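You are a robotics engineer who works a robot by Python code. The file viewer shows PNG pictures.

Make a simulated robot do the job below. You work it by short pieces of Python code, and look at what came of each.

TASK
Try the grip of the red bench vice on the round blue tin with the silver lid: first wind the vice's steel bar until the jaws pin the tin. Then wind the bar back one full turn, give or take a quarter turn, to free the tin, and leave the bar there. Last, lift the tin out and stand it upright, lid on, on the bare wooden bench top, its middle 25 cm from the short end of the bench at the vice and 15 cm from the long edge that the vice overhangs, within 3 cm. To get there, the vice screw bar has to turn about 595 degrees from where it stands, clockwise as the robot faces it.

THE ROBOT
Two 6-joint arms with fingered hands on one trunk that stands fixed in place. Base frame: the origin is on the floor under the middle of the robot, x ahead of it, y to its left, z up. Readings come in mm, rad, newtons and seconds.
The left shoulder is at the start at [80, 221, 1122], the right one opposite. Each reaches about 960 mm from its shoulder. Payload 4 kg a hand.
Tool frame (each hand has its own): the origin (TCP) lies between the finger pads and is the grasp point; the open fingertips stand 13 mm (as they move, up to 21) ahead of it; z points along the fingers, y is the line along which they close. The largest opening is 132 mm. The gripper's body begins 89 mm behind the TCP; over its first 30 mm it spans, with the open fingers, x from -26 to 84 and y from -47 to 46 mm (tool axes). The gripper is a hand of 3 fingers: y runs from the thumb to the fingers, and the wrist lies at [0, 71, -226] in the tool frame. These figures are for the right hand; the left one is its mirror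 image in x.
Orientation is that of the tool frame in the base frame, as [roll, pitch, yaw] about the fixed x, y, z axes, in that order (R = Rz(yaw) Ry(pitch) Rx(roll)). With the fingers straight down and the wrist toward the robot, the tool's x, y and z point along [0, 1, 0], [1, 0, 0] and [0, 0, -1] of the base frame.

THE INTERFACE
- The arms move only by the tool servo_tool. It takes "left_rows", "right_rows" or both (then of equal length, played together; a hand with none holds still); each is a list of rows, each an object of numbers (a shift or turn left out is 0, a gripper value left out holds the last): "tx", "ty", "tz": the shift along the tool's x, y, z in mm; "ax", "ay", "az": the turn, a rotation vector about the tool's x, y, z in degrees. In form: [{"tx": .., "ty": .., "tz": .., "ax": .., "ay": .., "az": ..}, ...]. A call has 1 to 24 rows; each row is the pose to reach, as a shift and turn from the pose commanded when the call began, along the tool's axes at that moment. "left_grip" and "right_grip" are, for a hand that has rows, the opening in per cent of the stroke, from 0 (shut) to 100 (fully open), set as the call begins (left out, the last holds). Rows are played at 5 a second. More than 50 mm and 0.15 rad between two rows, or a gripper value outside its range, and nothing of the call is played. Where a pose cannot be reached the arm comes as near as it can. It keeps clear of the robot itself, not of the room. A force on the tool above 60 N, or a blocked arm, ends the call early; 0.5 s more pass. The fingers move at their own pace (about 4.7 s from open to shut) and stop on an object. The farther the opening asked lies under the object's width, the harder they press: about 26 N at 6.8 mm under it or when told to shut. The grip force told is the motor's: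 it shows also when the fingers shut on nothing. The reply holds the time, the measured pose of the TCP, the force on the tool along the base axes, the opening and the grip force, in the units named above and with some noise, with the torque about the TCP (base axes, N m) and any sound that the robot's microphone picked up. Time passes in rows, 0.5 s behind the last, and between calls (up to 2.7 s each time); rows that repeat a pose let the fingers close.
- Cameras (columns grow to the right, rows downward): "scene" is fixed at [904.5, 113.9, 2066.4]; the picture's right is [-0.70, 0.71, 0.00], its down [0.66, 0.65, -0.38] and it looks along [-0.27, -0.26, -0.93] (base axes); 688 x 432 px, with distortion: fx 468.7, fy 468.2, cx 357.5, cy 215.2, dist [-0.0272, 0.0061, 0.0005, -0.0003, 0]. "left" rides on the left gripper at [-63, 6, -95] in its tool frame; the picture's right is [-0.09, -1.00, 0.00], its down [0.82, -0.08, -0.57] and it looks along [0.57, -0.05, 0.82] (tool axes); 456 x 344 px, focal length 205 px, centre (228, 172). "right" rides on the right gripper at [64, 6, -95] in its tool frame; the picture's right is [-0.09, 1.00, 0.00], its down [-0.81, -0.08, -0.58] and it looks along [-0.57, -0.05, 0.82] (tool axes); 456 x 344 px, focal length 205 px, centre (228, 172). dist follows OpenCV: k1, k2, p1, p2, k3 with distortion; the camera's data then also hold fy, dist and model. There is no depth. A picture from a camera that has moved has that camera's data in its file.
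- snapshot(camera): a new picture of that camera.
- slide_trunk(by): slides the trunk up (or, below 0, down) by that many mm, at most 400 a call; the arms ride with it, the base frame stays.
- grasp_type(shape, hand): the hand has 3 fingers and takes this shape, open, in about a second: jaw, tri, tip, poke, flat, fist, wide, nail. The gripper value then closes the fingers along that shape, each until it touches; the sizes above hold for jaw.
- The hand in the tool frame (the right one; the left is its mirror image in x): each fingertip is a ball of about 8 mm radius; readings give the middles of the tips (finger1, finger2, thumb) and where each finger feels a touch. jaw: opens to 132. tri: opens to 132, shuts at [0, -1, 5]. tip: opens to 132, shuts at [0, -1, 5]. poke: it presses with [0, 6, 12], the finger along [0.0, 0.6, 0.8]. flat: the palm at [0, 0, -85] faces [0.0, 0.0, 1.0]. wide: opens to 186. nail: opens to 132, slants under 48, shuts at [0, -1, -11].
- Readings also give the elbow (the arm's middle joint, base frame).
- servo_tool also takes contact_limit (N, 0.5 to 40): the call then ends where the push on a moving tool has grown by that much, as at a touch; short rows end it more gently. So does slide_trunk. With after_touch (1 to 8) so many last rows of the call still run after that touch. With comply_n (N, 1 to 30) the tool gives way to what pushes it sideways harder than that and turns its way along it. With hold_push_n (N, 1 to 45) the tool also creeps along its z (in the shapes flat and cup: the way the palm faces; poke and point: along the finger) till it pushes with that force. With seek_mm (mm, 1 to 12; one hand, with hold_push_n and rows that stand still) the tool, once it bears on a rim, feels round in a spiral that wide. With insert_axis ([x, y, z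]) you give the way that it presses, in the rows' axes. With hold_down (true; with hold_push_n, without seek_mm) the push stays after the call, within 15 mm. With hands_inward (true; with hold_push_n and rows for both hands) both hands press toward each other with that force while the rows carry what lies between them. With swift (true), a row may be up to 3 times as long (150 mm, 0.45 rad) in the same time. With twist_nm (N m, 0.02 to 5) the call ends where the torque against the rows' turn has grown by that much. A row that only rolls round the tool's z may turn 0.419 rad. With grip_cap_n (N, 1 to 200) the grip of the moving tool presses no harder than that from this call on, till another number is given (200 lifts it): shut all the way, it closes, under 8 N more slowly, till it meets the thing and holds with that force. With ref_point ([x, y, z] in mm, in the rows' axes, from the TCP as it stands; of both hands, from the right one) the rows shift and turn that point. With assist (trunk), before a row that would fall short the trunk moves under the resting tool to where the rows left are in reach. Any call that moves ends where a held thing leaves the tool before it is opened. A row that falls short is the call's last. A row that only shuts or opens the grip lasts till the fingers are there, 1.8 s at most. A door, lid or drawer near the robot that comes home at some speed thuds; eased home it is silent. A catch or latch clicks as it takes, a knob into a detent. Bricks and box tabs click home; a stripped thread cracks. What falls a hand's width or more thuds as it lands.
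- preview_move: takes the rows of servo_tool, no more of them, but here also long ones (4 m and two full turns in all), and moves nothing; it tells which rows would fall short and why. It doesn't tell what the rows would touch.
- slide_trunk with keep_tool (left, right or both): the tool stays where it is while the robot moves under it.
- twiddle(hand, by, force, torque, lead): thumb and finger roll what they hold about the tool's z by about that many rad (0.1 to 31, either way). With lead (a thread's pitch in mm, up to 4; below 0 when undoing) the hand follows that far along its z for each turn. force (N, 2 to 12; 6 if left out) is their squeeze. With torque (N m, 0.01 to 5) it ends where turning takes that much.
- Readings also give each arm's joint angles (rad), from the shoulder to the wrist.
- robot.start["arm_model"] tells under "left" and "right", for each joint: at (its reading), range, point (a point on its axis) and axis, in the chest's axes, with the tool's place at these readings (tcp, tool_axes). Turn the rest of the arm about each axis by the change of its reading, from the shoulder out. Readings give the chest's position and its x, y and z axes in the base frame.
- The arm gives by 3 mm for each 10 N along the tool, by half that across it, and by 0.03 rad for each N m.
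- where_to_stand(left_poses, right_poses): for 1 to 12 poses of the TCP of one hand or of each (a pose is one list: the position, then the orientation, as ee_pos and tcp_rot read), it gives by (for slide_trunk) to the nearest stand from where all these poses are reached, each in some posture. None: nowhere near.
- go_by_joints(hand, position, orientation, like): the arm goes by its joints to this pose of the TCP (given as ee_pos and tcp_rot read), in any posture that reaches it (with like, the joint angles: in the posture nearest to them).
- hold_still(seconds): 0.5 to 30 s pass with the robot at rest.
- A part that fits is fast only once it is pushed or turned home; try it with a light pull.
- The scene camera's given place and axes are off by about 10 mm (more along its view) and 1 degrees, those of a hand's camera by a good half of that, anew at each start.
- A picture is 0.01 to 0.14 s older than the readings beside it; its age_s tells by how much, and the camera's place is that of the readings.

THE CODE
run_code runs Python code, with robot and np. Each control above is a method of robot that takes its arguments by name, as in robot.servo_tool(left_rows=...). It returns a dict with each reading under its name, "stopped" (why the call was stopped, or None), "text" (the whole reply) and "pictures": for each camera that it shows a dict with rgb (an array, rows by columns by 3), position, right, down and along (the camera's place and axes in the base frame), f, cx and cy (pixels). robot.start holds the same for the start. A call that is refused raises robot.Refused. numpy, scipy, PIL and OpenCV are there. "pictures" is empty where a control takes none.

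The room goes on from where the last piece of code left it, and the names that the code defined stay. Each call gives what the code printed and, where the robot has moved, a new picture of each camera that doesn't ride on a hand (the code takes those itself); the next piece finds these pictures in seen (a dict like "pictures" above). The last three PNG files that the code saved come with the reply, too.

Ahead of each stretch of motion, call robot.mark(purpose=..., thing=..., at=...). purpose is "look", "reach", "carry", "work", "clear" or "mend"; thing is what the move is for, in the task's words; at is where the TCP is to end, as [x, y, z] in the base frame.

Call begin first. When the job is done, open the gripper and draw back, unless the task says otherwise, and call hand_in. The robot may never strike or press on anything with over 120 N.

Request:
begin()

```text
The code runs in /workdir/runs/start0.
time: 0.0
left_ee_pos: [689.2, 442.9, 590.8]
left_tcp_rot: [2.67, -0.164, 1.611]
left_ft_force: [-0.3, -0.7, 1.3]
left_wrist_torque: [0.04, 0.05, 0.02]
left_finger_gap: 131.9
left_grip_force: 0.0
left_shape: jaw
left_fingertips: [[-12.2, 73.9, 4.8], [12.7, 73.4, 5.4], [-0.3, -75.1, 3.2]]
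left_joint angles: [0.311, 0.634, 0.0, 0.993, -0.22, -1.796, -0.283]
left_elbow: [318.0, 296.3, 844.5]
right_ee_pos: [229.0, -251.6, 1240.7]
right_tcp_rot: [-3.14, -0.001, 1.571]
right_ft_force: [-0.2, 0.3, -0.4]
right_wrist_torque: [0.0, 0.0, -0.02]
right_finger_gap: 132.0
right_grip_force: 0.0
right_shape: jaw
right_fingertips: [[12.2, 73.7, 5.2], [-11.5, 74.7, 5.0], [-0.5, -75.0, 4.0]]
right_joint angles: [0.141, 1.576, 0.0, 2.152, 0.094, 1.864, -0.082]
right_elbow: [448.7, -274.0, 1160.9]
trunk travel left (down, up): [-374.0, 466.0]
chest position: [3.9, -0.2, 1120.7]
chest axes: [[1.0, -0.0002, -0.0032], [0.0002, 1.0, -0.0003], [0.0032, 0.0003, 1.0]]
at 0 s; pictures: scene
```

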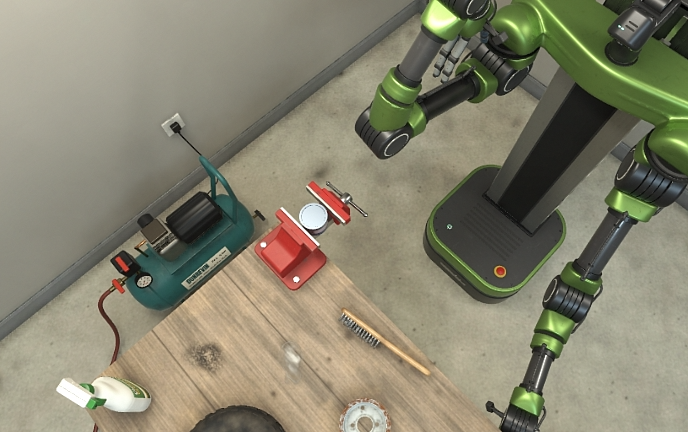

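```python
import cv2, json
from PIL import Image
print(robot.start.keys())
print(json.dumps(robot.start["arm_model"],default=lambda o:np.array(o).tolist()))
for c in ['scene','left','right']:
    r=robot.snapshot(camera=c)
    p=r['pictures'][c]
    print(c,{k:v for k,v in p.items() if k!='rgb'})
    globals()['P_'+c]=p
im=Image.fromarray(P_scene['rgb'])
im.crop((230,160,400,310)).resize((1190,1050),Image.BICUBIC).save('a.png')
Image.fromarray(P_left['rgb']).resize((912,688),Image.BICUBIC).save('l.png')
Image.fromarray(P_right['rgb']).resize((912,688),Image.BICUBIC).save('r.png')
```

```text
dict_keys(['stopped', 'text', 'time', 'left_ee_pos', 'left_tcp_rot', 'left_ft_force', 'left_wrist_torque', 'left_finger_gap', 'left_grip_force', 'left_shape', 'left_fingertips', 'left_joint angles', 'left_elbow', 'right_ee_pos', 'right_tcp_rot', 'right_ft_force', 'right_wrist_torque', 'right_finger_gap', 'right_grip_force', 'right_shape', 'right_fingertips', 'right_joint angles', 'right_elbow', 'trunk travel left (down, up)', 'chest position', 'chest axes', 'pictures', 'arm_model'])
{"left": {"at": [0.31032, 0.63338, 0.0, 0.99309, -0.22009, -1.79525, -0.28274], "range": [[-1.8675, 1.8675], [-1.15192, 2.16421], [0.0, 0.0], [0.03491, 2.56563], [-2.86234, 2.86234], [-2.00713, 2.00713], [-3.00197, 3.00197]], "point": [[76.1, 220.4, 104.1], [76.4, 220.5, 0.5], [140.1, 240.8, -90.0], [317.8, 297.7, -278.5], [424.0, 331.7, -310.0], [645.1, 402.6, -296.3], [629.4, 413.2, -363.7]], "axis": [[-0.0032, -0.0003, 1.0], [0.3053, -0.9522, 0.0007], [0.0, 0.0, 0.0], [0.3053, -0.9522, 0.0007], [-0.9506, -0.3048, -0.0588], [0.3102, -0.9255, -0.2173], [0.2231, -0.1513, 0.963]], "slides": [false, false, false, false, false, false, false], "tcp": [684.9, 442.4, -525.9], "tool_axes": [[-0.04, 0.9856, 0.1642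], [0.8895, -0.0397, 0.4552], [0.4552, 0.1642, -0.8751]]}, "right": {"at": [0.1419, 1.57568, 0.0, 2.15164, 0.0946, 1.86366, -0.08151], "range": [[-1.8675, 1.8675], [-1.15192, 2.16421], [0.0, 0.0], [0.03491, 2.56563], [-2.86234, 2.86234], [-2.00713, 2.00713], [-3.00197, 3.00197]], "point": [[76.1, -221.2, 103.9], [76.4, -221.2, 0.3], [187.8, -237.1, 1.2], [447.3, -274.2, 41.3], [418.4, -270.1, 153.4], [290.5, -252.0, 346.8], [245.8, -252.0, 292.9]], "axis": [[0.0032, 0.0003, -1.0], [-0.1414, -0.99, -0.0008], [0.0, 0.0, 0.0], [-0.1414, -0.99, -0.0008], [-0.5499, 0.0779, 0.8316], [-0.0629, -0.9967, 0.0517], [-0.6386, 0.0004, -0.7695]], "slides": [false, false, false, false, false, false, false], "tcp": [221.0, -251.9, 120.8], "tool_axes": [[0.0003, 1.0, 0.0003], [1.0, -0.0003, 0.0054], [0.0054, 0.0003, -1.0]]}}
scene {'position': array([ 904.5,  113.9, 2066.4]), 'right': array([-0.6995,  0.7147,  0.    ]), 'down': array([ 0.6622,  0.6481, -0.3762]), 'along': array([-0.2688, -0.2631, -0.9266]), 'f': 468.7, 'cx': 357.5, 'cy': 215.2, 'fy': 468.2, 'dist': array([-0.0272,  0.0061,  0.0005, -0.0003,  0.    ]), 'model': 'radial', 'age_s': 0.029}
left {'position': array([653.1, 363.8, 666.1]), 'right': array([-0.8855, -0.0519, -0.4616]), 'down': array([-0.3569,  0.712 ,  0.6047]), 'along': array([ 0.2973,  0.7002, -0.649 ]), 'f': 205.0, 'cx': 228.0, 'cy': 172.0, 'age_s': 0.048}
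right {'position': array([ 234.3, -186.8, 1336. ]), 'right': array([ 0.9958, -0.0924, -0.001 ]), 'down': array([-0.075 , -0.8141,  0.5758]), 'along': array([-0.054 , -0.5733, -0.8176]), 'f': 205.0, 'cx': 228.0, 'cy': 172.0, 'age_s': 0.037}
at 0 s; pictures: a.png, l.png, r.png
```

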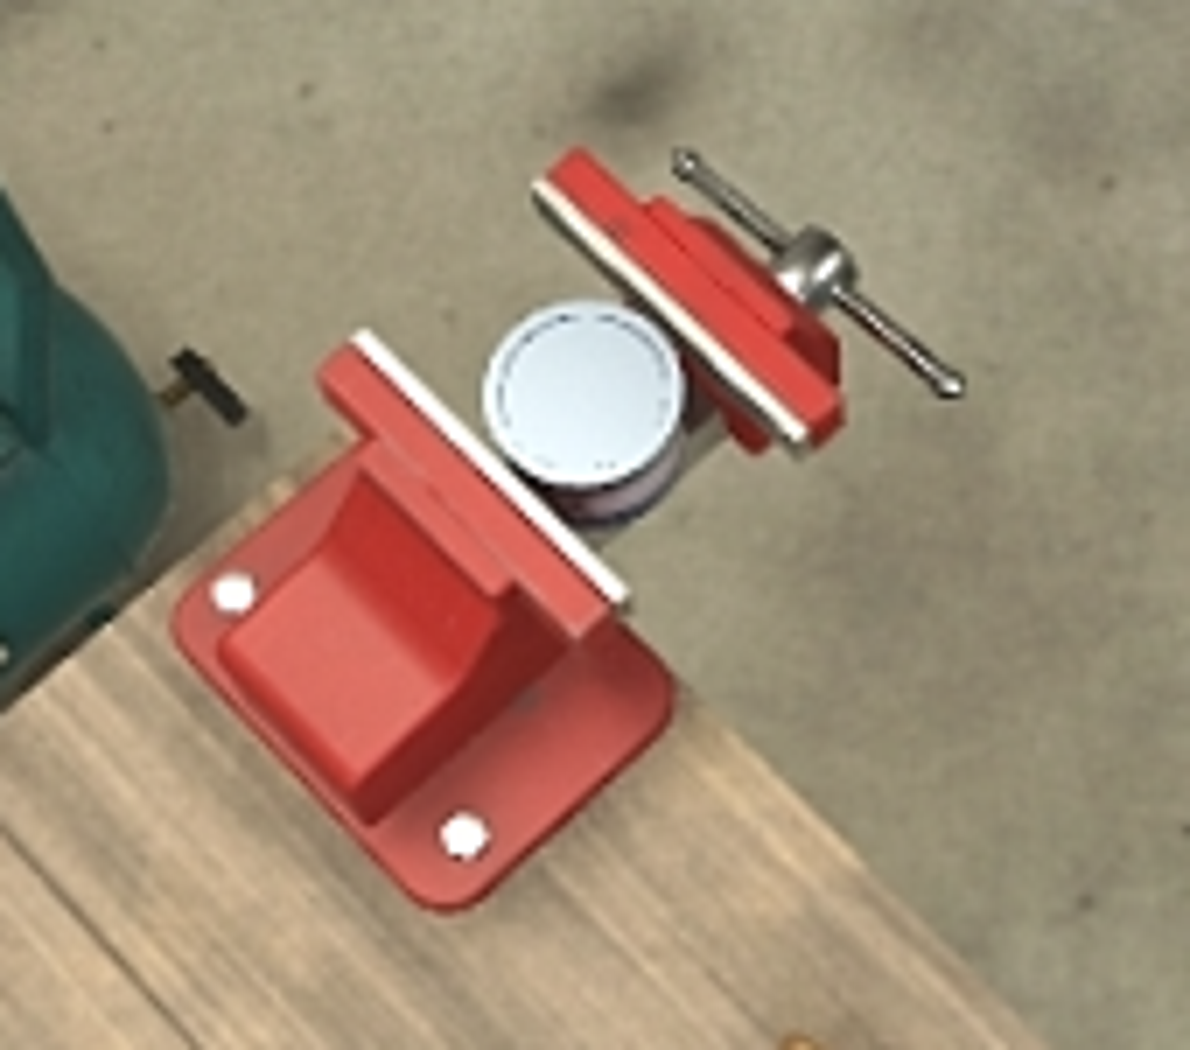

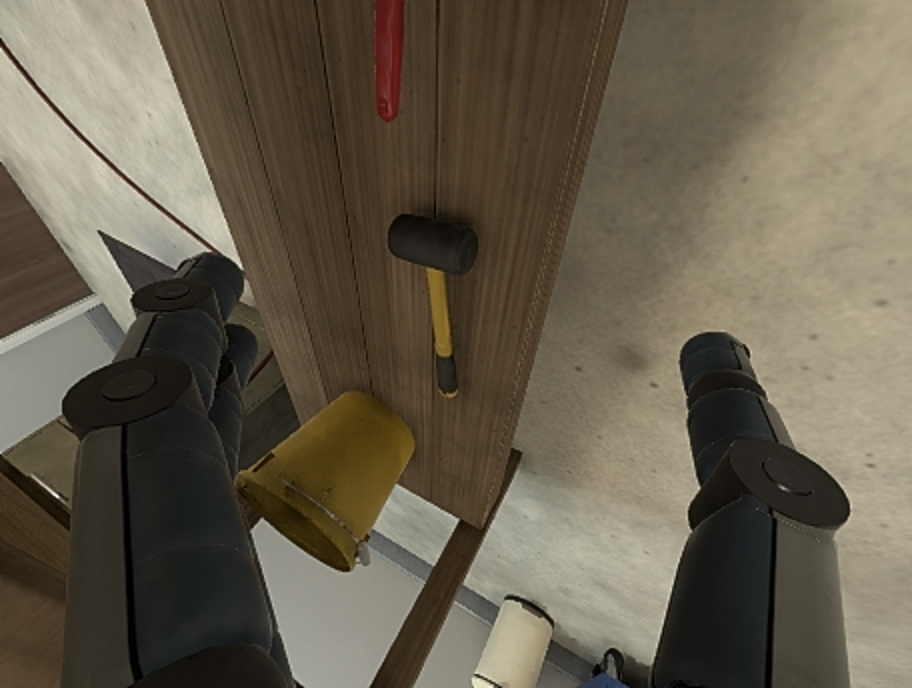

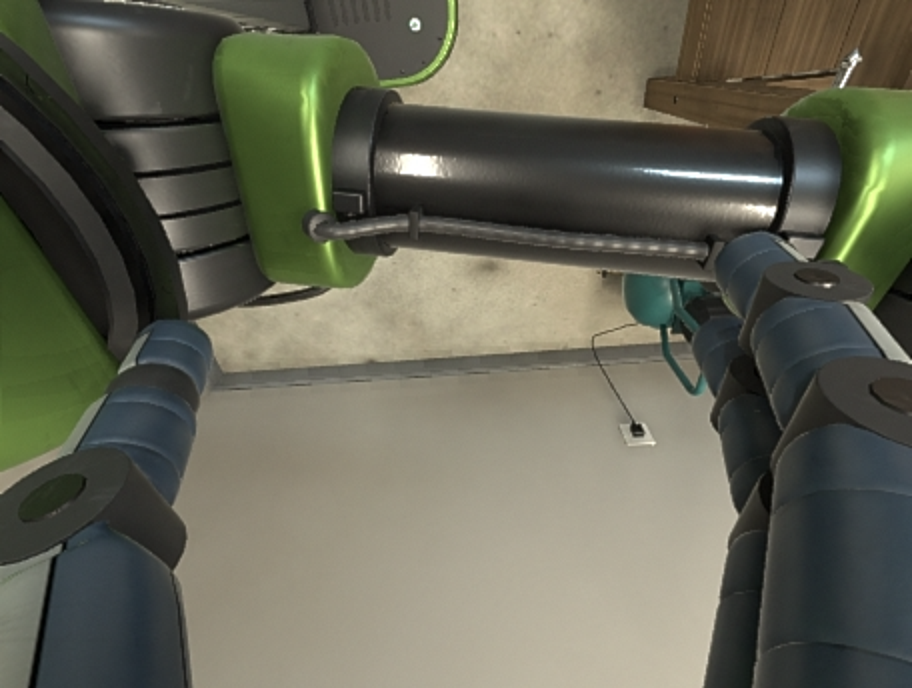

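```python
from scipy.spatial.transform import Rotation as Rot
np.set_printoptions(precision=3,suppress=True,linewidth=160)
def ray(p,u,v):
    K=np.array([[p['f'],0,p['cx']],[0,p.get('fy',p['f']),p['cy']],[0,0,1.]])
    d=np.array(p.get('dist',np.zeros(5)),float)
    x,y=cv2.undistortPoints(np.array([[[u,v]]],float),K,d)[0,0]
    w=x*np.array(p['right'])+y*np.array(p['down'])+np.array(p['along'])
    return np.array(p['position'],float),w/np.linalg.norm(w)
def onz(p,u,v,z):
    o,w=ray(p,u,v); return o+w*(z-o[2])/w[2]
def proj(p,X):
    K=np.array([[p['f'],0,p['cx']],[0,p.get('fy',p['f']),p['cy']],[0,0,1.]])
    d=np.array(p.get('dist',np.zeros(5)),float)
    X=np.atleast_2d(np.array(X,float))-p['position']
    C=X@np.array([p['right'],p['down'],p['along']]).T
    return cv2.projectPoints(C,np.zeros(3),np.zeros(3),K,d)[0][:,0]
def tri(rs):
    A=np.zeros((3,3));b=np.zeros(3)
    for o,w in rs:
        M=np.eye(3)-np.outer(w,w);A+=M;b+=M@o
    X=np.linalg.solve(A,b)
    return X,[float(np.linalg.norm(np.cross(X-o,w))) for o,w in rs]
def crop(p,box,s,name):
    im=Image.fromarray(p['rgb']).crop(box); im.resize((im.width*s,im.height*s),Image.BICUBIC).save(name)
def c2(u,v,box=(230,160),s=7): return box[0]+(u+.5)/s-.5, box[1]+(v+.5)/s-.5
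pts={'barA':c2(684,163),'barB':c2(950,383),'hub':c2(818,270),'lid':c2(583,393),'edge1':c2(690,692),'edge2':(495,425),'short1':c2(0,712),'short2':c2(285,480),'corner_far':(92,382)}
for z in [700,750,800,850,900,950]:
    print(z,{k:onz(P_scene,*v,z)[:2].round().tolist() for k,v in pts.items()})
for k in ['barA','barB']:
    print(tri([ray(P_scene,*pts[k]),ray(P_right,427,28)]))
crop(P_right,(300,0,456,100),7,'r.png')
crop(P_scene,(0,0,688,432),2,'a.png')
crop(P_scene,(440,280,640,432),5,'l.png')
```

```text
700 {'barA': [496.0, -423.0], 'barB': [489.0, -259.0], 'hub': [491.0, -341.0], 'lid': [608.0, -373.0], 'edge1': [672.0, -239.0], 'edge2': [684.0, 414.0], 'short1': [887.0, -446.0], 'short2': [729.0, -438.0], 'corner_far': [1380.0, -451.0]}
750 {'barA': [511.0, -403.0], 'barB': [504.0, -245.0], 'hub': [506.0, -324.0], 'lid': [618.0, -355.0], 'edge1': [680.0, -226.0], 'edge2': [692.0, 403.0], 'short1': [888.0, -425.0], 'short2': [736.0, -418.0], 'corner_far': [1363.0, -430.0]}
800 {'barA': [526.0, -384.0], 'barB': [519.0, -231.0], 'hub': [521.0, -307.0], 'lid': [629.0, -338.0], 'edge1': [689.0, -213.0], 'edge2': [700.0, 392.0], 'short1': [888.0, -405.0], 'short2': [742.0, -397.0], 'corner_far': [1345.0, -410.0]}
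850 {'barA': [541.0, -364.0], 'barB': [534.0, -218.0], 'hub': [536.0, -291.0], 'lid': [640.0, -320.0], 'edge1': [697.0, -200.0], 'edge2': [708.0, 381.0], 'short1': [889.0, -384.0], 'short2': [748.0, -377.0], 'corner_far': [1328.0, -389.0]}
900 {'barA': [556.0, -345.0], 'barB': [550.0, -204.0], 'hub': [551.0, -274.0], 'lid': [651.0, -302.0], 'edge1': [706.0, -187.0], 'edge2': [716.0, 370.0], 'short1': [890.0, -364.0], 'short2': [755.0, -357.0], 'corner_far': [1311.0, -368.0]}
950 {'barA': [570.0, -325.0], 'barB': [565.0, -191.0], 'hub': [566.0, -257.0], 'lid': [662.0, -284.0], 'edge1': [714.0, -174.0], 'edge2': [724.0, 359.0], 'short1': [890.0, -343.0], 'short2': [761.0, -337.0], 'corner_far': [1293.0, -348.0]}
(array([ 561.857, -266.61 ,  954.997]), [54.58664824811315, 54.58664824811315])
(array([ 557.479, -208.064,  922.34 ]), [9.778779902033378, 9.778779902033506])
at 0 s; pictures: r.png, a.png, l.png
```

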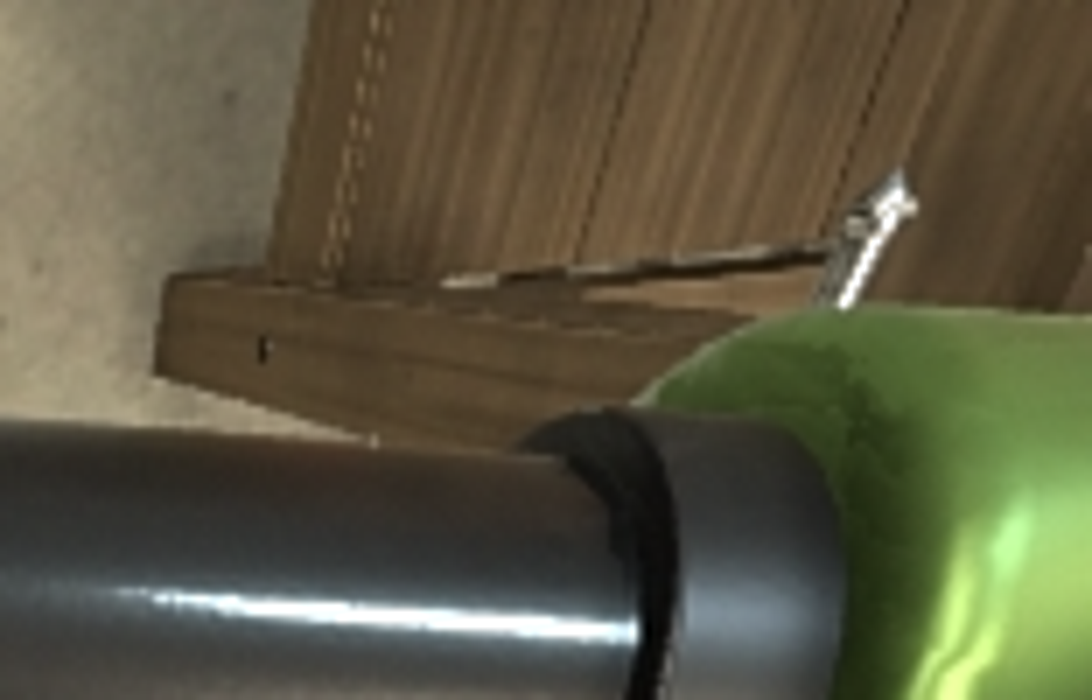

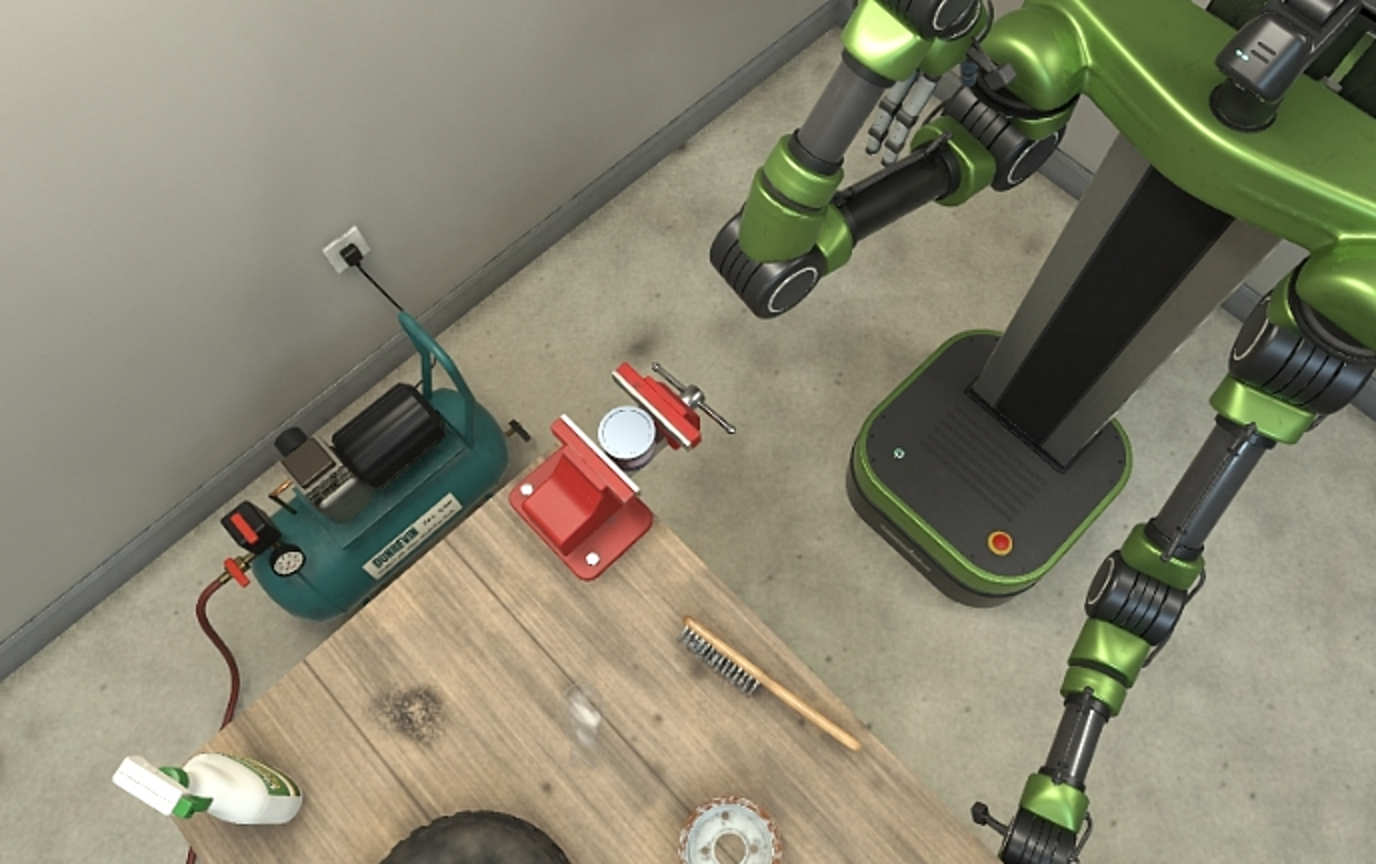

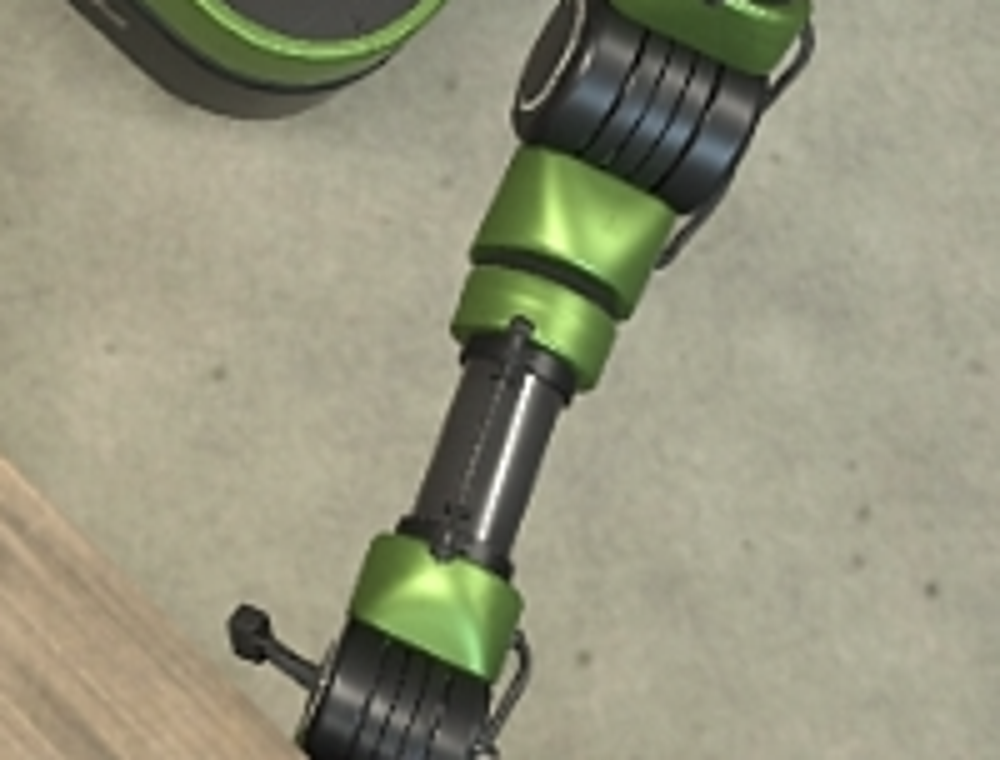

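```python
from scipy.optimize import least_squares
AM=robot.start['arm_model']['right']
CH=np.array(robot.start['chest position']); CA=np.array(robot.start['chest axes']).T
def fk(q,dz=0,full=False):
    R=np.eye(3);t=np.zeros(3);P=[]
    for i in range(7):
        a=np.array(AM['axis'][i]);p=np.array(AM['point'][i])
        P.append(CA@(R@p+t)+CH+[0,0,dz])
        if np.linalg.norm(a)<.5: continue
        Ri=Rot.from_rotvec(a/np.linalg.norm(a)*(q[i]-AM['at'][i])).as_matrix()
        t=t+R@(p-Ri@p);R=R@Ri
    X=CA@(R@np.array(AM['tcp'])+t)+CH+[0,0,dz]; Rt=CA@R@np.array(AM['tool_axes']).T
    return (X,Rt,P) if full else (X,Rt)
LO=np.array(AM['range'])[:,0];HI=np.array(AM['range'])[:,1];IDX=[0,1,3,4,5,6]
def ik(X,R,q0,dz=0):
    def f(v):
        q=np.zeros(7);q[IDX]=v;x,r=fk(q,dz)
        return np.r_[x-X,300*Rot.from_matrix(r@R.T).as_rotvec()]
    s=least_squares(f,np.clip(np.array(q0)[IDX],LO[IDX]+1e-3,HI[IDX]-1e-3),bounds=(LO[IDX],HI[IDX]),max_nfev=60)
    q=np.zeros(7);q[IDX]=s.x;return q,np.linalg.norm(s.fun)
def iks(X,R,dz=0):
    out=[]
    for a in [-2,0,2]:
        for b in [-1,1]:
            for c in [-2,0,2]:
                q,e=ik(X,R,[0.2,.4,0,1.6,a,b,c],dz)
                if e<1 and not any(np.abs(q-o).max()<.05 for o in out): out.append(q)
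    return out
print(fk(robot.start['right_joint angles']))
hub=np.array([553,-272,905.])
R0=np.array([[0,0,1],[.6,-.8,0],[.8,.6,0]]).T
for roll in [-180,-135,0,30,45,60,90,135]:
    R=Rot.from_euler('x',roll,degrees=True).as_matrix()@R0
    print(roll,'wrist',(hub+R@[0,71,-226]).round(),[q.round(2).tolist() for q in iks(hub,R)])
for lean in [0,20,35,50]:
    s,c=np.sin(np.radians(lean)),np.cos(np.radians(lean))
    R=np.array([[c,0,s],[0,-1,0],[s,0,-c]]).T
    for X in [[665,-285,950],[665,-285,1050],[850,-128,890]]:
        print(lean,X,[q.round(2).tolist() for q in iks(np.array(X,float),R)])
```

```text
(array([ 225.284, -251.82 , 1240.807]), array([[-0.   ,  1.   ,  0.003],
       [ 1.   ,  0.   ,  0.001],
       [ 0.001,  0.003, -1.   ]]))
-180 wrist [415. -80. 905.] [[-0.4, 0.05, 0.0, 2.1, -1.67, -1.71, -0.59], [-0.4, 0.05, 0.0, 2.1, 1.48, 1.71, 2.55]]
-135 wrist [ 415. -136. 1041.] []
0 wrist [ 415. -464.  905.] [[0.63, 0.17, 0.0, 1.95, -1.35, 1.91, -2.55], [0.63, 0.17, 0.0, 1.95, 1.79, -1.91, 0.59]]
30 wrist [ 415. -439.  809.] [[0.57, 0.06, 0.0, 1.8, -0.99, 1.69, -2.61], [0.57, 0.06, 0.0, 1.8, 2.15, -1.69, 0.53]]
45 wrist [ 415. -408.  769.] [[0.51, 0.0, 0.0, 1.74, -0.79, 1.58, -2.66], [0.51, 0.0, 0.0, 1.74, 2.35, -1.58, 0.48]]
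60 wrist [ 415. -368.  738.] [[0.41, -0.04, 0.0, 1.71, -0.57, 1.48, -2.74], [0.41, -0.04, 0.0, 1.71, 2.57, -1.48, 0.41]]
90 wrist [ 415. -272.  713.] [[0.15, -0.11, 0.0, 1.7, -0.04, 1.32, -2.99]]
135 wrist [ 415. -136.  769.] [[-0.25, -0.1, 0.0, 1.85, -2.32, -1.39, -0.31], [-0.25, -0.1, 0.0, 1.85, 0.83, 1.39, 2.83]]
0 [665, -285, 950] []
0 [665, -285, 1050] []
0 [850, -128, 890] []
20 [665, -285, 950] []
20 [665, -285, 1050] []
20 [850, -128, 890] [[-0.03, 1.18, 0.0, 0.77, -2.46, 1.57, -1.53], [-0.03, 1.18, 0.0, 0.77, 0.69, -1.57, 1.61]]
35 [665, -285, 950] [[0.29, 0.7, 0.0, 1.92, -2.18, 2.01, -1.38], [0.29, 0.7, 0.0, 1.92, 0.96, -2.01, 1.76]]
35 [665, -285, 1050] []
35 [850, -128, 890] [[-0.04, 0.95, 0.0, 1.16, -2.46, 1.49, -1.6], [-0.04, 0.95, 0.0, 1.16, 0.68, -1.49, 1.54]]
50 [665, -285, 950] [[0.32, 0.54, 0.0, 2.06, -2.18, 1.82, -1.57], [0.32, 0.54, 0.0, 2.06, 0.96, -1.82, 1.57]]
50 [665, -285, 1050] [[0.32, 0.78, 0.0, 2.04, -2.13, 1.94, -1.38], [0.32, 0.78, 0.0, 2.04, 1.01, -1.94, 1.76]]
50 [850, -128, 890] [[-0.04, 0.78, 0.0, 1.37, -2.45, 1.33, -1.74], [-0.04, 0.78, 0.0, 1.37, 0.69, -1.33, 1.4]]
at 0 s; pictures: none, as the robot has not moved
```

```python
RC=Rot.from_euler('x',35,degrees=True).as_matrix()@R0
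q0=np.array(robot.start['right_joint angles'])
for X in [[450,-300,950],[450,-272,950],[460,-290,960]]:
    print(X,[q.round(2).tolist() for q in iks(np.array(X,float),RC)])
for a in range(0,360,45):
    X=hub+[0,52*np.cos(np.radians(a)),52*np.sin(np.radians(a))]
    print(a,ik(X,RC,[0.57,0.06,0,1.8,-.99,1.69,-2.61]))
X1=np.array([455,-300,950.])
q1,e=ik(X1,RC,[0.57,0.06,0,1.8,-.99,1.69,-2.61])
for s in np.linspace(0,1,13):
    q=q0+(q1-q0)*s; X,R,P=fk(q,full=True)
    print(round(s,2),X.round(),'z',R[:,2].round(2),'wrist',P[5].round(),'elbow',P[3].round(),'cam',(X+R@[64,6,-95]).round())
print(Rot.from_matrix(RC).as_euler('xyz'))
```

```text
[450, -300, 950] [[0.79, -0.1, 0.0, 2.06, -0.82, 1.74, -2.36], [0.79, -0.1, 0.0, 2.06, 2.32, -1.74, 0.78]]
[450, -272, 950] [[0.73, -0.15, 0.0, 2.11, -0.85, 1.69, -2.4], [0.73, -0.15, 0.0, 2.12, 2.29, -1.69, 0.74]]
[460, -290, 960] [[0.75, -0.09, 0.0, 2.09, -0.84, 1.69, -2.37], [0.75, -0.09, 0.0, 2.09, 2.3, -1.69, 0.77]]
0 (array([ 0.436, -0.025,  0.   ,  1.851, -0.96 ,  1.556, -2.684]), np.float64(2.7214350404055827e-13))
45 (array([ 0.472,  0.012,  0.   ,  1.92 , -0.952,  1.524, -2.578]), np.float64(2.0056397259046812e-13))
90 (array([ 0.556,  0.07 ,  0.   ,  1.899, -0.923,  1.565, -2.503]), np.float64(1.777403456551694e-13))
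135 (array([ 0.631,  0.112,  0.   ,  1.801, -0.896,  1.654, -2.503]), np.float64(3.891186259168259e-13))
180 (array([ 0.66 ,  0.119,  0.   ,  1.684, -0.897,  1.744, -2.572]), np.float64(2.1107752873748537e-13))
225 (array([ 0.631,  0.087,  0.   ,  1.616, -0.921,  1.783, -2.67 ]), np.float64(2.0000837015137294e-13))
270 (array([ 0.556,  0.032,  0.   ,  1.637, -0.944,  1.744, -2.744]), np.float64(1.6289156559389752e-13))
315 (array([ 0.472, -0.016,  0.   ,  1.734, -0.955,  1.648, -2.752]), np.float64(2.8780692460102263e-13))
0.0 [ 225. -252. 1241.] z [ 0.  0. -1.] wrist [ 295. -252. 1467.] elbow [ 451. -274. 1161.] cam [ 231. -188. 1336.]
0.08 [ 240. -231. 1224.] z [-0.13  0.19 -0.97] wrist [ 341. -273. 1434.] elbow [ 450. -294. 1108.] cam [ 259. -187. 1328.]
0.17 [ 258. -213. 1210.] z [-0.23  0.39 -0.89] wrist [ 380. -297. 1395.] elbow [ 440. -313. 1056.] cam [ 289. -191. 1319.]
0.25 [ 280. -199. 1199.] z [-0.29  0.58 -0.76] wrist [ 411. -324. 1350.] elbow [ 423. -328. 1006.] cam [ 320. -202. 1306.]
0.33 [ 305. -190. 1187.] z [-0.28  0.75 -0.6 ] wrist [ 435. -353. 1299.] elbow [ 399. -339.  957.] cam [ 350. -218. 1289.]
0.42 [ 333. -187. 1174.] z [-0.22  0.88 -0.42] wrist [ 449. -381. 1244.] elbow [ 368. -346.  912.] cam [ 378. -240. 1266.]
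0.5 [ 363. -191. 1158.] z [-0.11  0.96 -0.24] wrist [ 454. -408. 1186.] elbow [ 332. -347.  870.] cam [ 402. -266. 1236.]
0.58 [ 393. -202. 1137.] z [ 0.04  1.   -0.07] wrist [ 450. -431. 1126.] elbow [ 293. -342.  834.] cam [ 419. -294. 1201.]
0.67 [ 419. -218. 1110.] z [0.21 0.98 0.08] wrist [ 437. -450. 1066.] elbow [ 250. -330.  803.] cam [ 428. -322. 1160.]
0.75 [ 440. -239. 1078.] z [0.38 0.9  0.2 ] wrist [ 416. -463. 1006.] elbow [ 207. -312.  778.] cam [ 429. -347. 1114.]
0.83 [ 454. -261. 1039.] z [0.54 0.79 0.28] wrist [ 389. -469.  947.] elbow [ 164. -288.  759.] cam [ 421. -368. 1066.]
0.92 [ 459. -282.  996.] z [0.69 0.65 0.33] wrist [ 355. -467.  891.] elbow [ 122. -259.  748.] cam [ 405. -382. 1016.]
1.0 [ 455. -300.  950.] z [0.8  0.49 0.34] wrist [ 317. -457.  840.] elbow [  83. -224.  744.] cam [ 383. -387.  967.]
[-0.927 -0.96  -1.571]
at 0 s; pictures: none, as the robot has not moved
```

```python
def show(r):
    print({k:r[k] for k in r if k.startswith('right') or k in('stopped','time','chest position','left_ft_force','left_ee_pos') or 'sound' in k})
robot.mark(purpose='reach',thing="vice's steel bar",at=X1.tolist())
r=robot.grasp_type(shape='poke',hand='right'); print(r['text'])
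r=robot.go_by_joints(hand='right',position=X1.tolist(),orientation=Rot.from_matrix(RC).as_euler('xyz').tolist(),like=q1.tolist()); show(r)
H1=robot.snapshot(camera='right')['pictures']['right']
crop(H1,(0,0,456,344),3,'r.png')
```

```text
time: 1.6
left_ee_pos: [688.7, 442.8, 590.7]
left_tcp_rot: [2.67, -0.163, 1.61]
left_ft_force: [-0.2, -0.3, -1.2]
left_wrist_torque: [-0.04, -0.04, -0.01]
left_finger_gap: 131.9
left_grip_force: 0.0
left_shape: jaw
left_fingertips: [[-12.2, 73.9, 4.8], [12.7, 73.4, 5.4], [-0.3, -75.1, 3.2]]
left_joint angles: [0.311, 0.632, 0.0, 0.995, -0.22, -1.796, -0.283]
left_elbow: [319.1, 295.3, 843.4]
right_ee_pos: [228.8, -251.2, 1240.4]
right_tcp_rot: [-3.14, -0.001, 1.571]
right_ft_force: [0.4, 0.7, 0.3]
right_wrist_torque: [-0.01, -0.02, 0.01]
right_finger_gap: 0.0
right_grip_force: 0.0
right_shape: poke
right_fingertips: [[11.8, 14.2, -21.0], [-12.1, 14.5, -21.2], [0.3, 25.5, -14.2]]
right_joint angles: [0.14, 1.574, 0.0, 2.152, 0.094, 1.862, -0.08]
right_elbow: [448.0, -273.8, 1157.9]
trunk travel left (down, up): [-374.0, 466.0]
chest position: [4.0, -0.2, 1120.7]
chest axes: [[1.0, 0.0, -0.0032], [0.0, 1.0, -0.0003], [0.0032, 0.0003, 1.0]]
Traceback (most recent call last):
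  File "code5", line 5, in <module>
    r=robot.go_by_joints(hand='right',position=X1.tolist(),orientation=Rot.from_matrix(RC).as_euler('xyz').tolist(),like=q1.tolist()); show(r)
Refused: it found no way there; nothing moved
at 2 s; pictures: scene
```

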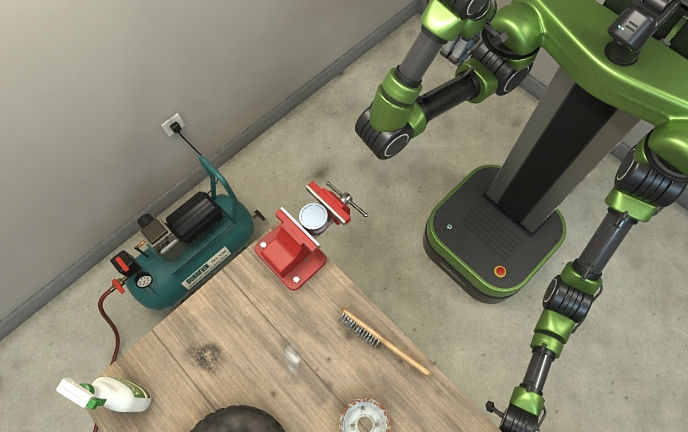

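```python
r=robot.snapshot(camera='right'); print(r['text'])
H0=r['pictures']['right']; crop(H0,(0,0,456,344),2,'r.png')
def row(Xc,Rc,X,R):
    t=Rc.T@(np.array(X)-Xc); a=np.degrees(Rot.from_matrix(Rc.T@R).as_rotvec())
    return dict(tx=float(t[0]),ty=float(t[1]),tz=float(t[2]),ax=float(a[0]),ay=float(a[1]),az=float(a[2]))
Xc=np.array(robot.start['right_ee_pos']);Rc=Rot.from_euler('xyz',robot.start['right_tcp_rot']).as_matrix()
path=[fk(q0+(q1-q0)*s) for s in np.linspace(0,1,25)[1:]]
print(max(np.linalg.norm(Rot.from_matrix(path[i][1].T@path[i+1][1]).as_rotvec()) for i in range(23)))
pv=robot.preview_move(right_rows=[row(Xc,Rc,*p) for p in path]); print(pv['text'])
print(robot.where_to_stand(right_poses=[X1.tolist()+Rot.from_matrix(RC).as_euler('xyz').tolist()])['text'])
```

```text
taken
0.11950143705876053
every row is in reach
right fingertips at the last pose, as now bent (base frame): [[446.0, -327.0, 947.0], [446.0, -314.0, 927.0], [458.0, -324.0, 935.0]]
by: 0.0
at 2 s; pictures: scene, r.png
```

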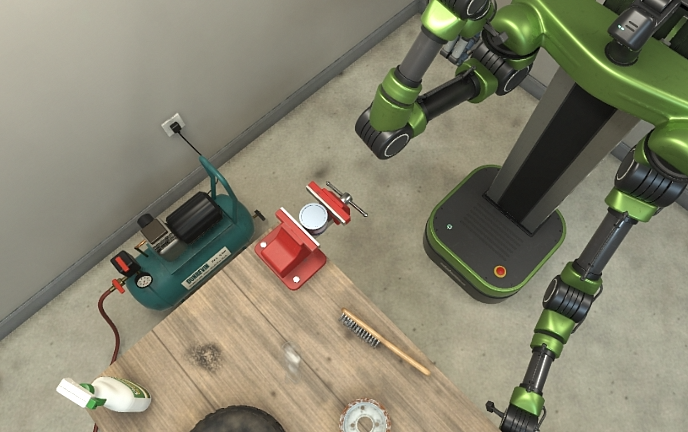

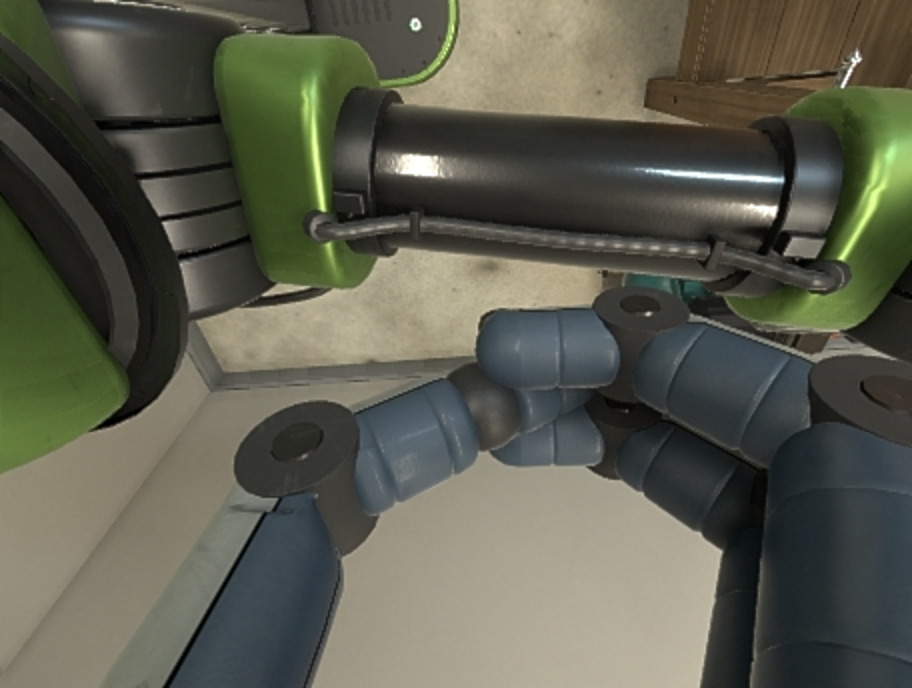

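```python
robot.mark(purpose='mend',thing="vice's steel bar",at=[229,-251,1240])
r=robot.grasp_type(shape='fist',hand='right'); show(r)
H0=robot.snapshot(camera='right')['pictures']['right']; crop(H0,(0,0,456,344),2,'r.png')
```

```text
{'stopped': None, 'time': 3.2, 'left_ee_pos': [688.7, 442.8, 590.7], 'left_ft_force': [0.0, 0.1, 0.5], 'right_ee_pos': [228.8, -251.2, 1240.5], 'right_tcp_rot': [-3.14, -0.001, 1.571], 'right_ft_force': [-0.5, 0.0, -1.0], 'right_wrist_torque': [0.02, 0.0, 0.0], 'right_finger_gap': 0.0, 'right_grip_force': 0.0, 'right_shape': 'fist', 'right_fingertips': [[12.7, -34.8, -78.3], [-12.3, -36.0, -78.3], [-0.1, -9.7, 4.0]], 'right_joint angles': [0.14, 1.574, 0.0, 2.152, 0.094, 1.862, -0.08], 'right_elbow': [448.0, -273.8, 1157.9], 'chest position': [4.0, -0.2, 1120.7]}
at 3 s; pictures: scene, r.png
```

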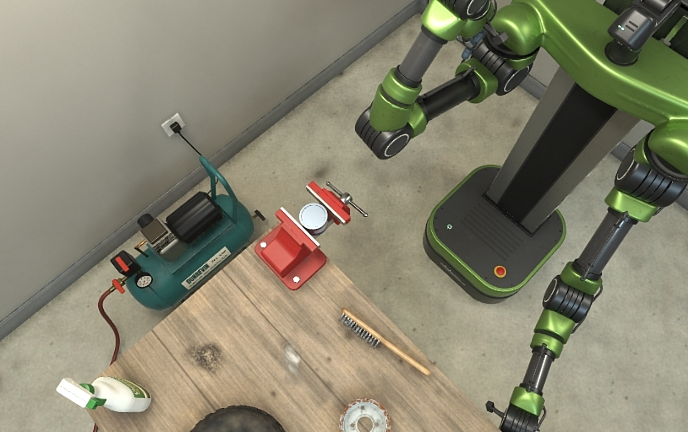

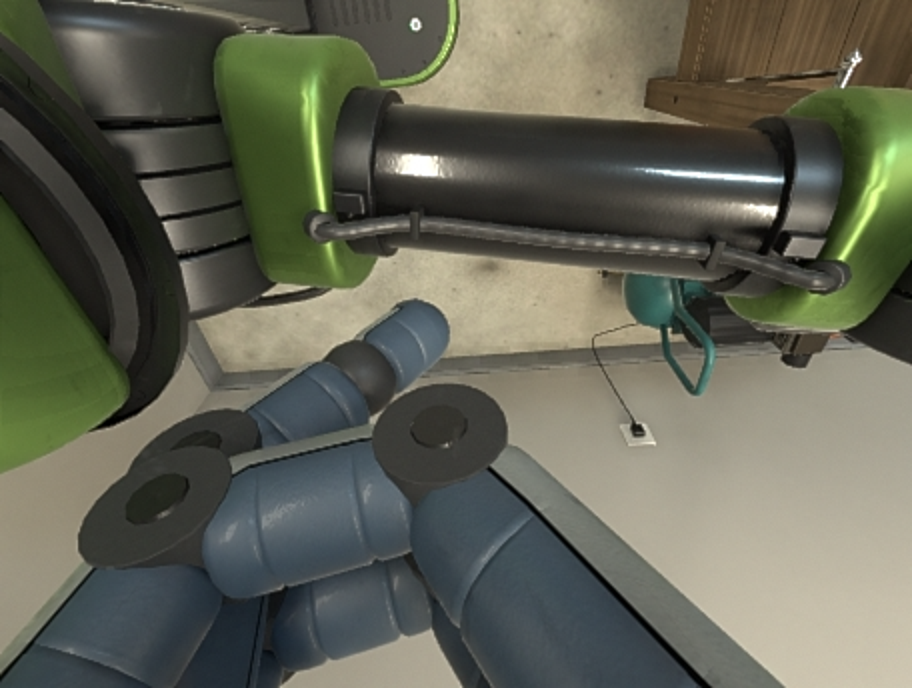

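```python
def meas(r): return np.array(r['right_ee_pos']),Rot.from_euler('xyz',r['right_tcp_rot']).as_matrix()
Xc,Rc=meas(r)
def play(path,**kw):
    global Xc,Rc,last
    r=robot.servo_tool(right_rows=[row(Xc,Rc,*p) for p in path],**kw)
    if r['stopped'] is None: Xc,Rc=np.array(path[-1][0],float),path[-1][1]
    else: Xc,Rc=meas(r)
    last=r; return r
Xe,Re=fk(q0); off=Xc-Xe
ss=np.linspace(0,1,25)[1:]; ss=ss-0.2*np.sin(2*np.pi*ss)/(2*np.pi)
path=[(fk(q0+(q1-q0)*s)[0]+off*(1-s),Rot.from_matrix(fk(q0+(q1-q0)*s)[1]).as_matrix()) for s in ss]
path[-1]=(X1,RC)
robot.mark(purpose='reach',thing="vice's steel bar",at=X1.tolist())
r=play(path); print(r['text'])
H1=robot.snapshot(camera='right')['pictures']['right']
crop(H1,(0,0,456,344),3,'r.png')
```

```text
time: 9.4
left_ee_pos: [689.2, 442.9, 590.9]
left_tcp_rot: [2.67, -0.164, 1.611]
left_ft_force: [-0.3, -0.2, -0.3]
left_wrist_torque: [0.01, 0.0, -0.01]
left_finger_gap: 131.9
left_grip_force: 0.1
left_shape: jaw
left_fingertips: [[-12.2, 73.9, 4.8], [12.7, 73.4, 5.4], [-0.3, -75.1, 3.2]]
left_joint angles: [0.311, 0.637, 0.0, 0.984, -0.22, -1.792, -0.283]
left_elbow: [320.4, 299.4, 845.2]
right_ee_pos: [454.4, -300.9, 950.5]
right_tcp_rot: [-0.922, -0.964, -1.574]
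right_ft_force: [0.8, -0.4, 0.7]
right_wrist_torque: [0.01, -0.01, 0.0]
right_finger_gap: 0.0
right_grip_force: 0.1
right_shape: fist
right_fingertips: [[11.7, -35.1, -80.3], [-11.8, -35.5, -80.3], [0.0, -11.2, 4.9]]
right_joint angles: [0.792, -0.089, 0.0, 2.058, -0.82, 1.737, -2.367]
right_elbow: [84.6, -223.3, 746.3]
right joints allow a turn about the tool's z of: [1.92, -0.873]
trunk travel left (down, up): [-374.0, 466.0]
chest position: [2.6, -0.3, 1122.6]
chest axes: [[1.0, 0.0, -0.0024], [0.0, 1.0, -0.0002], [0.0024, 0.0002, 1.0]]
at 9 s; pictures: scene, r.png
```

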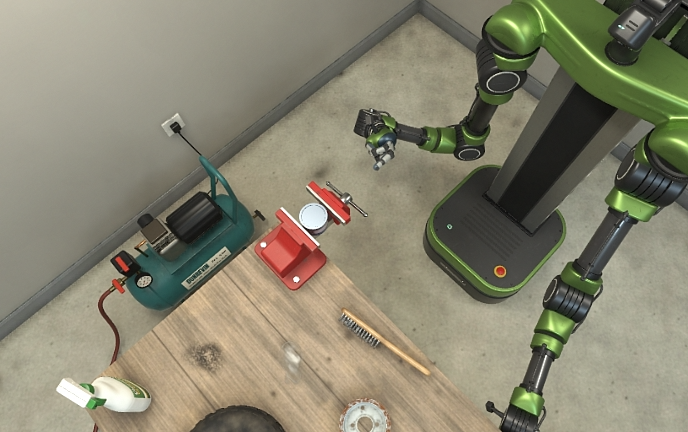

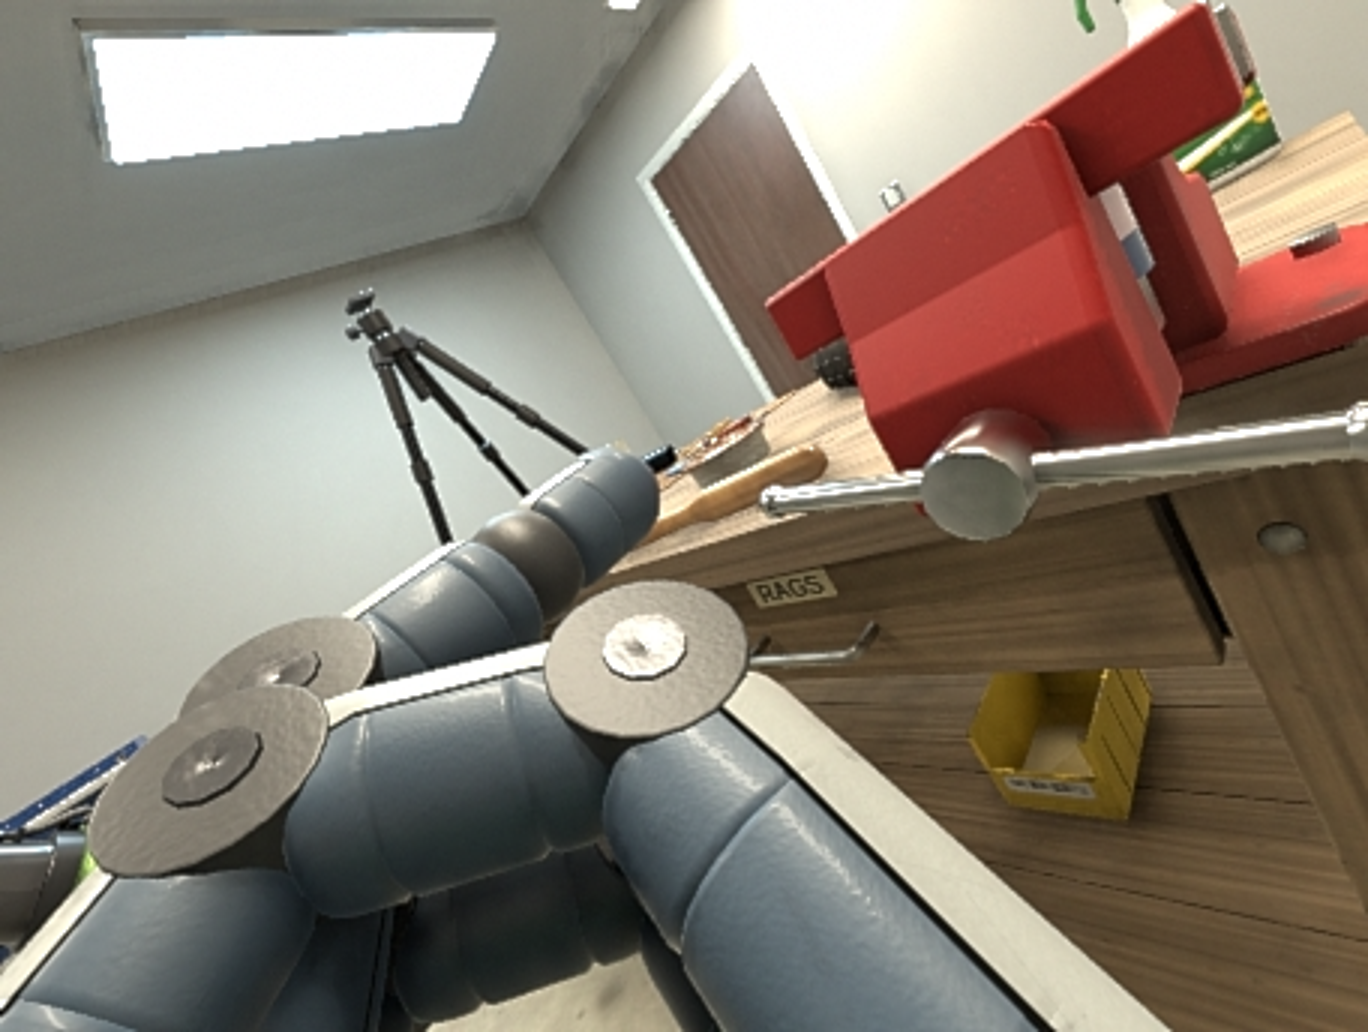

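```python
def avg(cam,n=6):
    ps=[robot.snapshot(camera=cam)['pictures'][cam] for _ in range(n)]
    p=dict(ps[-1]); p['rgb']=np.mean([q['rgb'] for q in ps],0).astype(np.uint8); return p
S1=avg('scene'); H1=avg('right')
Xm,Rm=meas(last); tip1=Xm+Rm@np.array(last['right_fingertips'][2]); print(tip1,proj(S1,tip1),proj(H1,tip1))
def mark(p,box,s,name,P=()):
    im=Image.fromarray(p['rgb']).crop(box); a=np.array(im.resize((im.width*s,im.height*s),Image.BICUBIC))
    for X in P:
        u,v=proj(p,X)[0]; cv2.drawMarker(a,(int(round((u-box[0]+.5)*s-.5)),int(round((v-box[1]+.5)*s-.5))),(255,0,255),cv2.MARKER_CROSS,14,1)
    Image.fromarray(a).save(name)
mark(S1,(290,130,410,240),10,'a.png',[tip1])
mark(H1,(170,100,456,200),5,'r.png',[tip1])
mark(H1,(240,0,456,150),6,'l.png')
```

```text
[ 451.568 -291.128  957.277] [[367.7   161.114]] [[212.331 165.176]]
at 9 s; pictures: a.png, r.png, l.png
```

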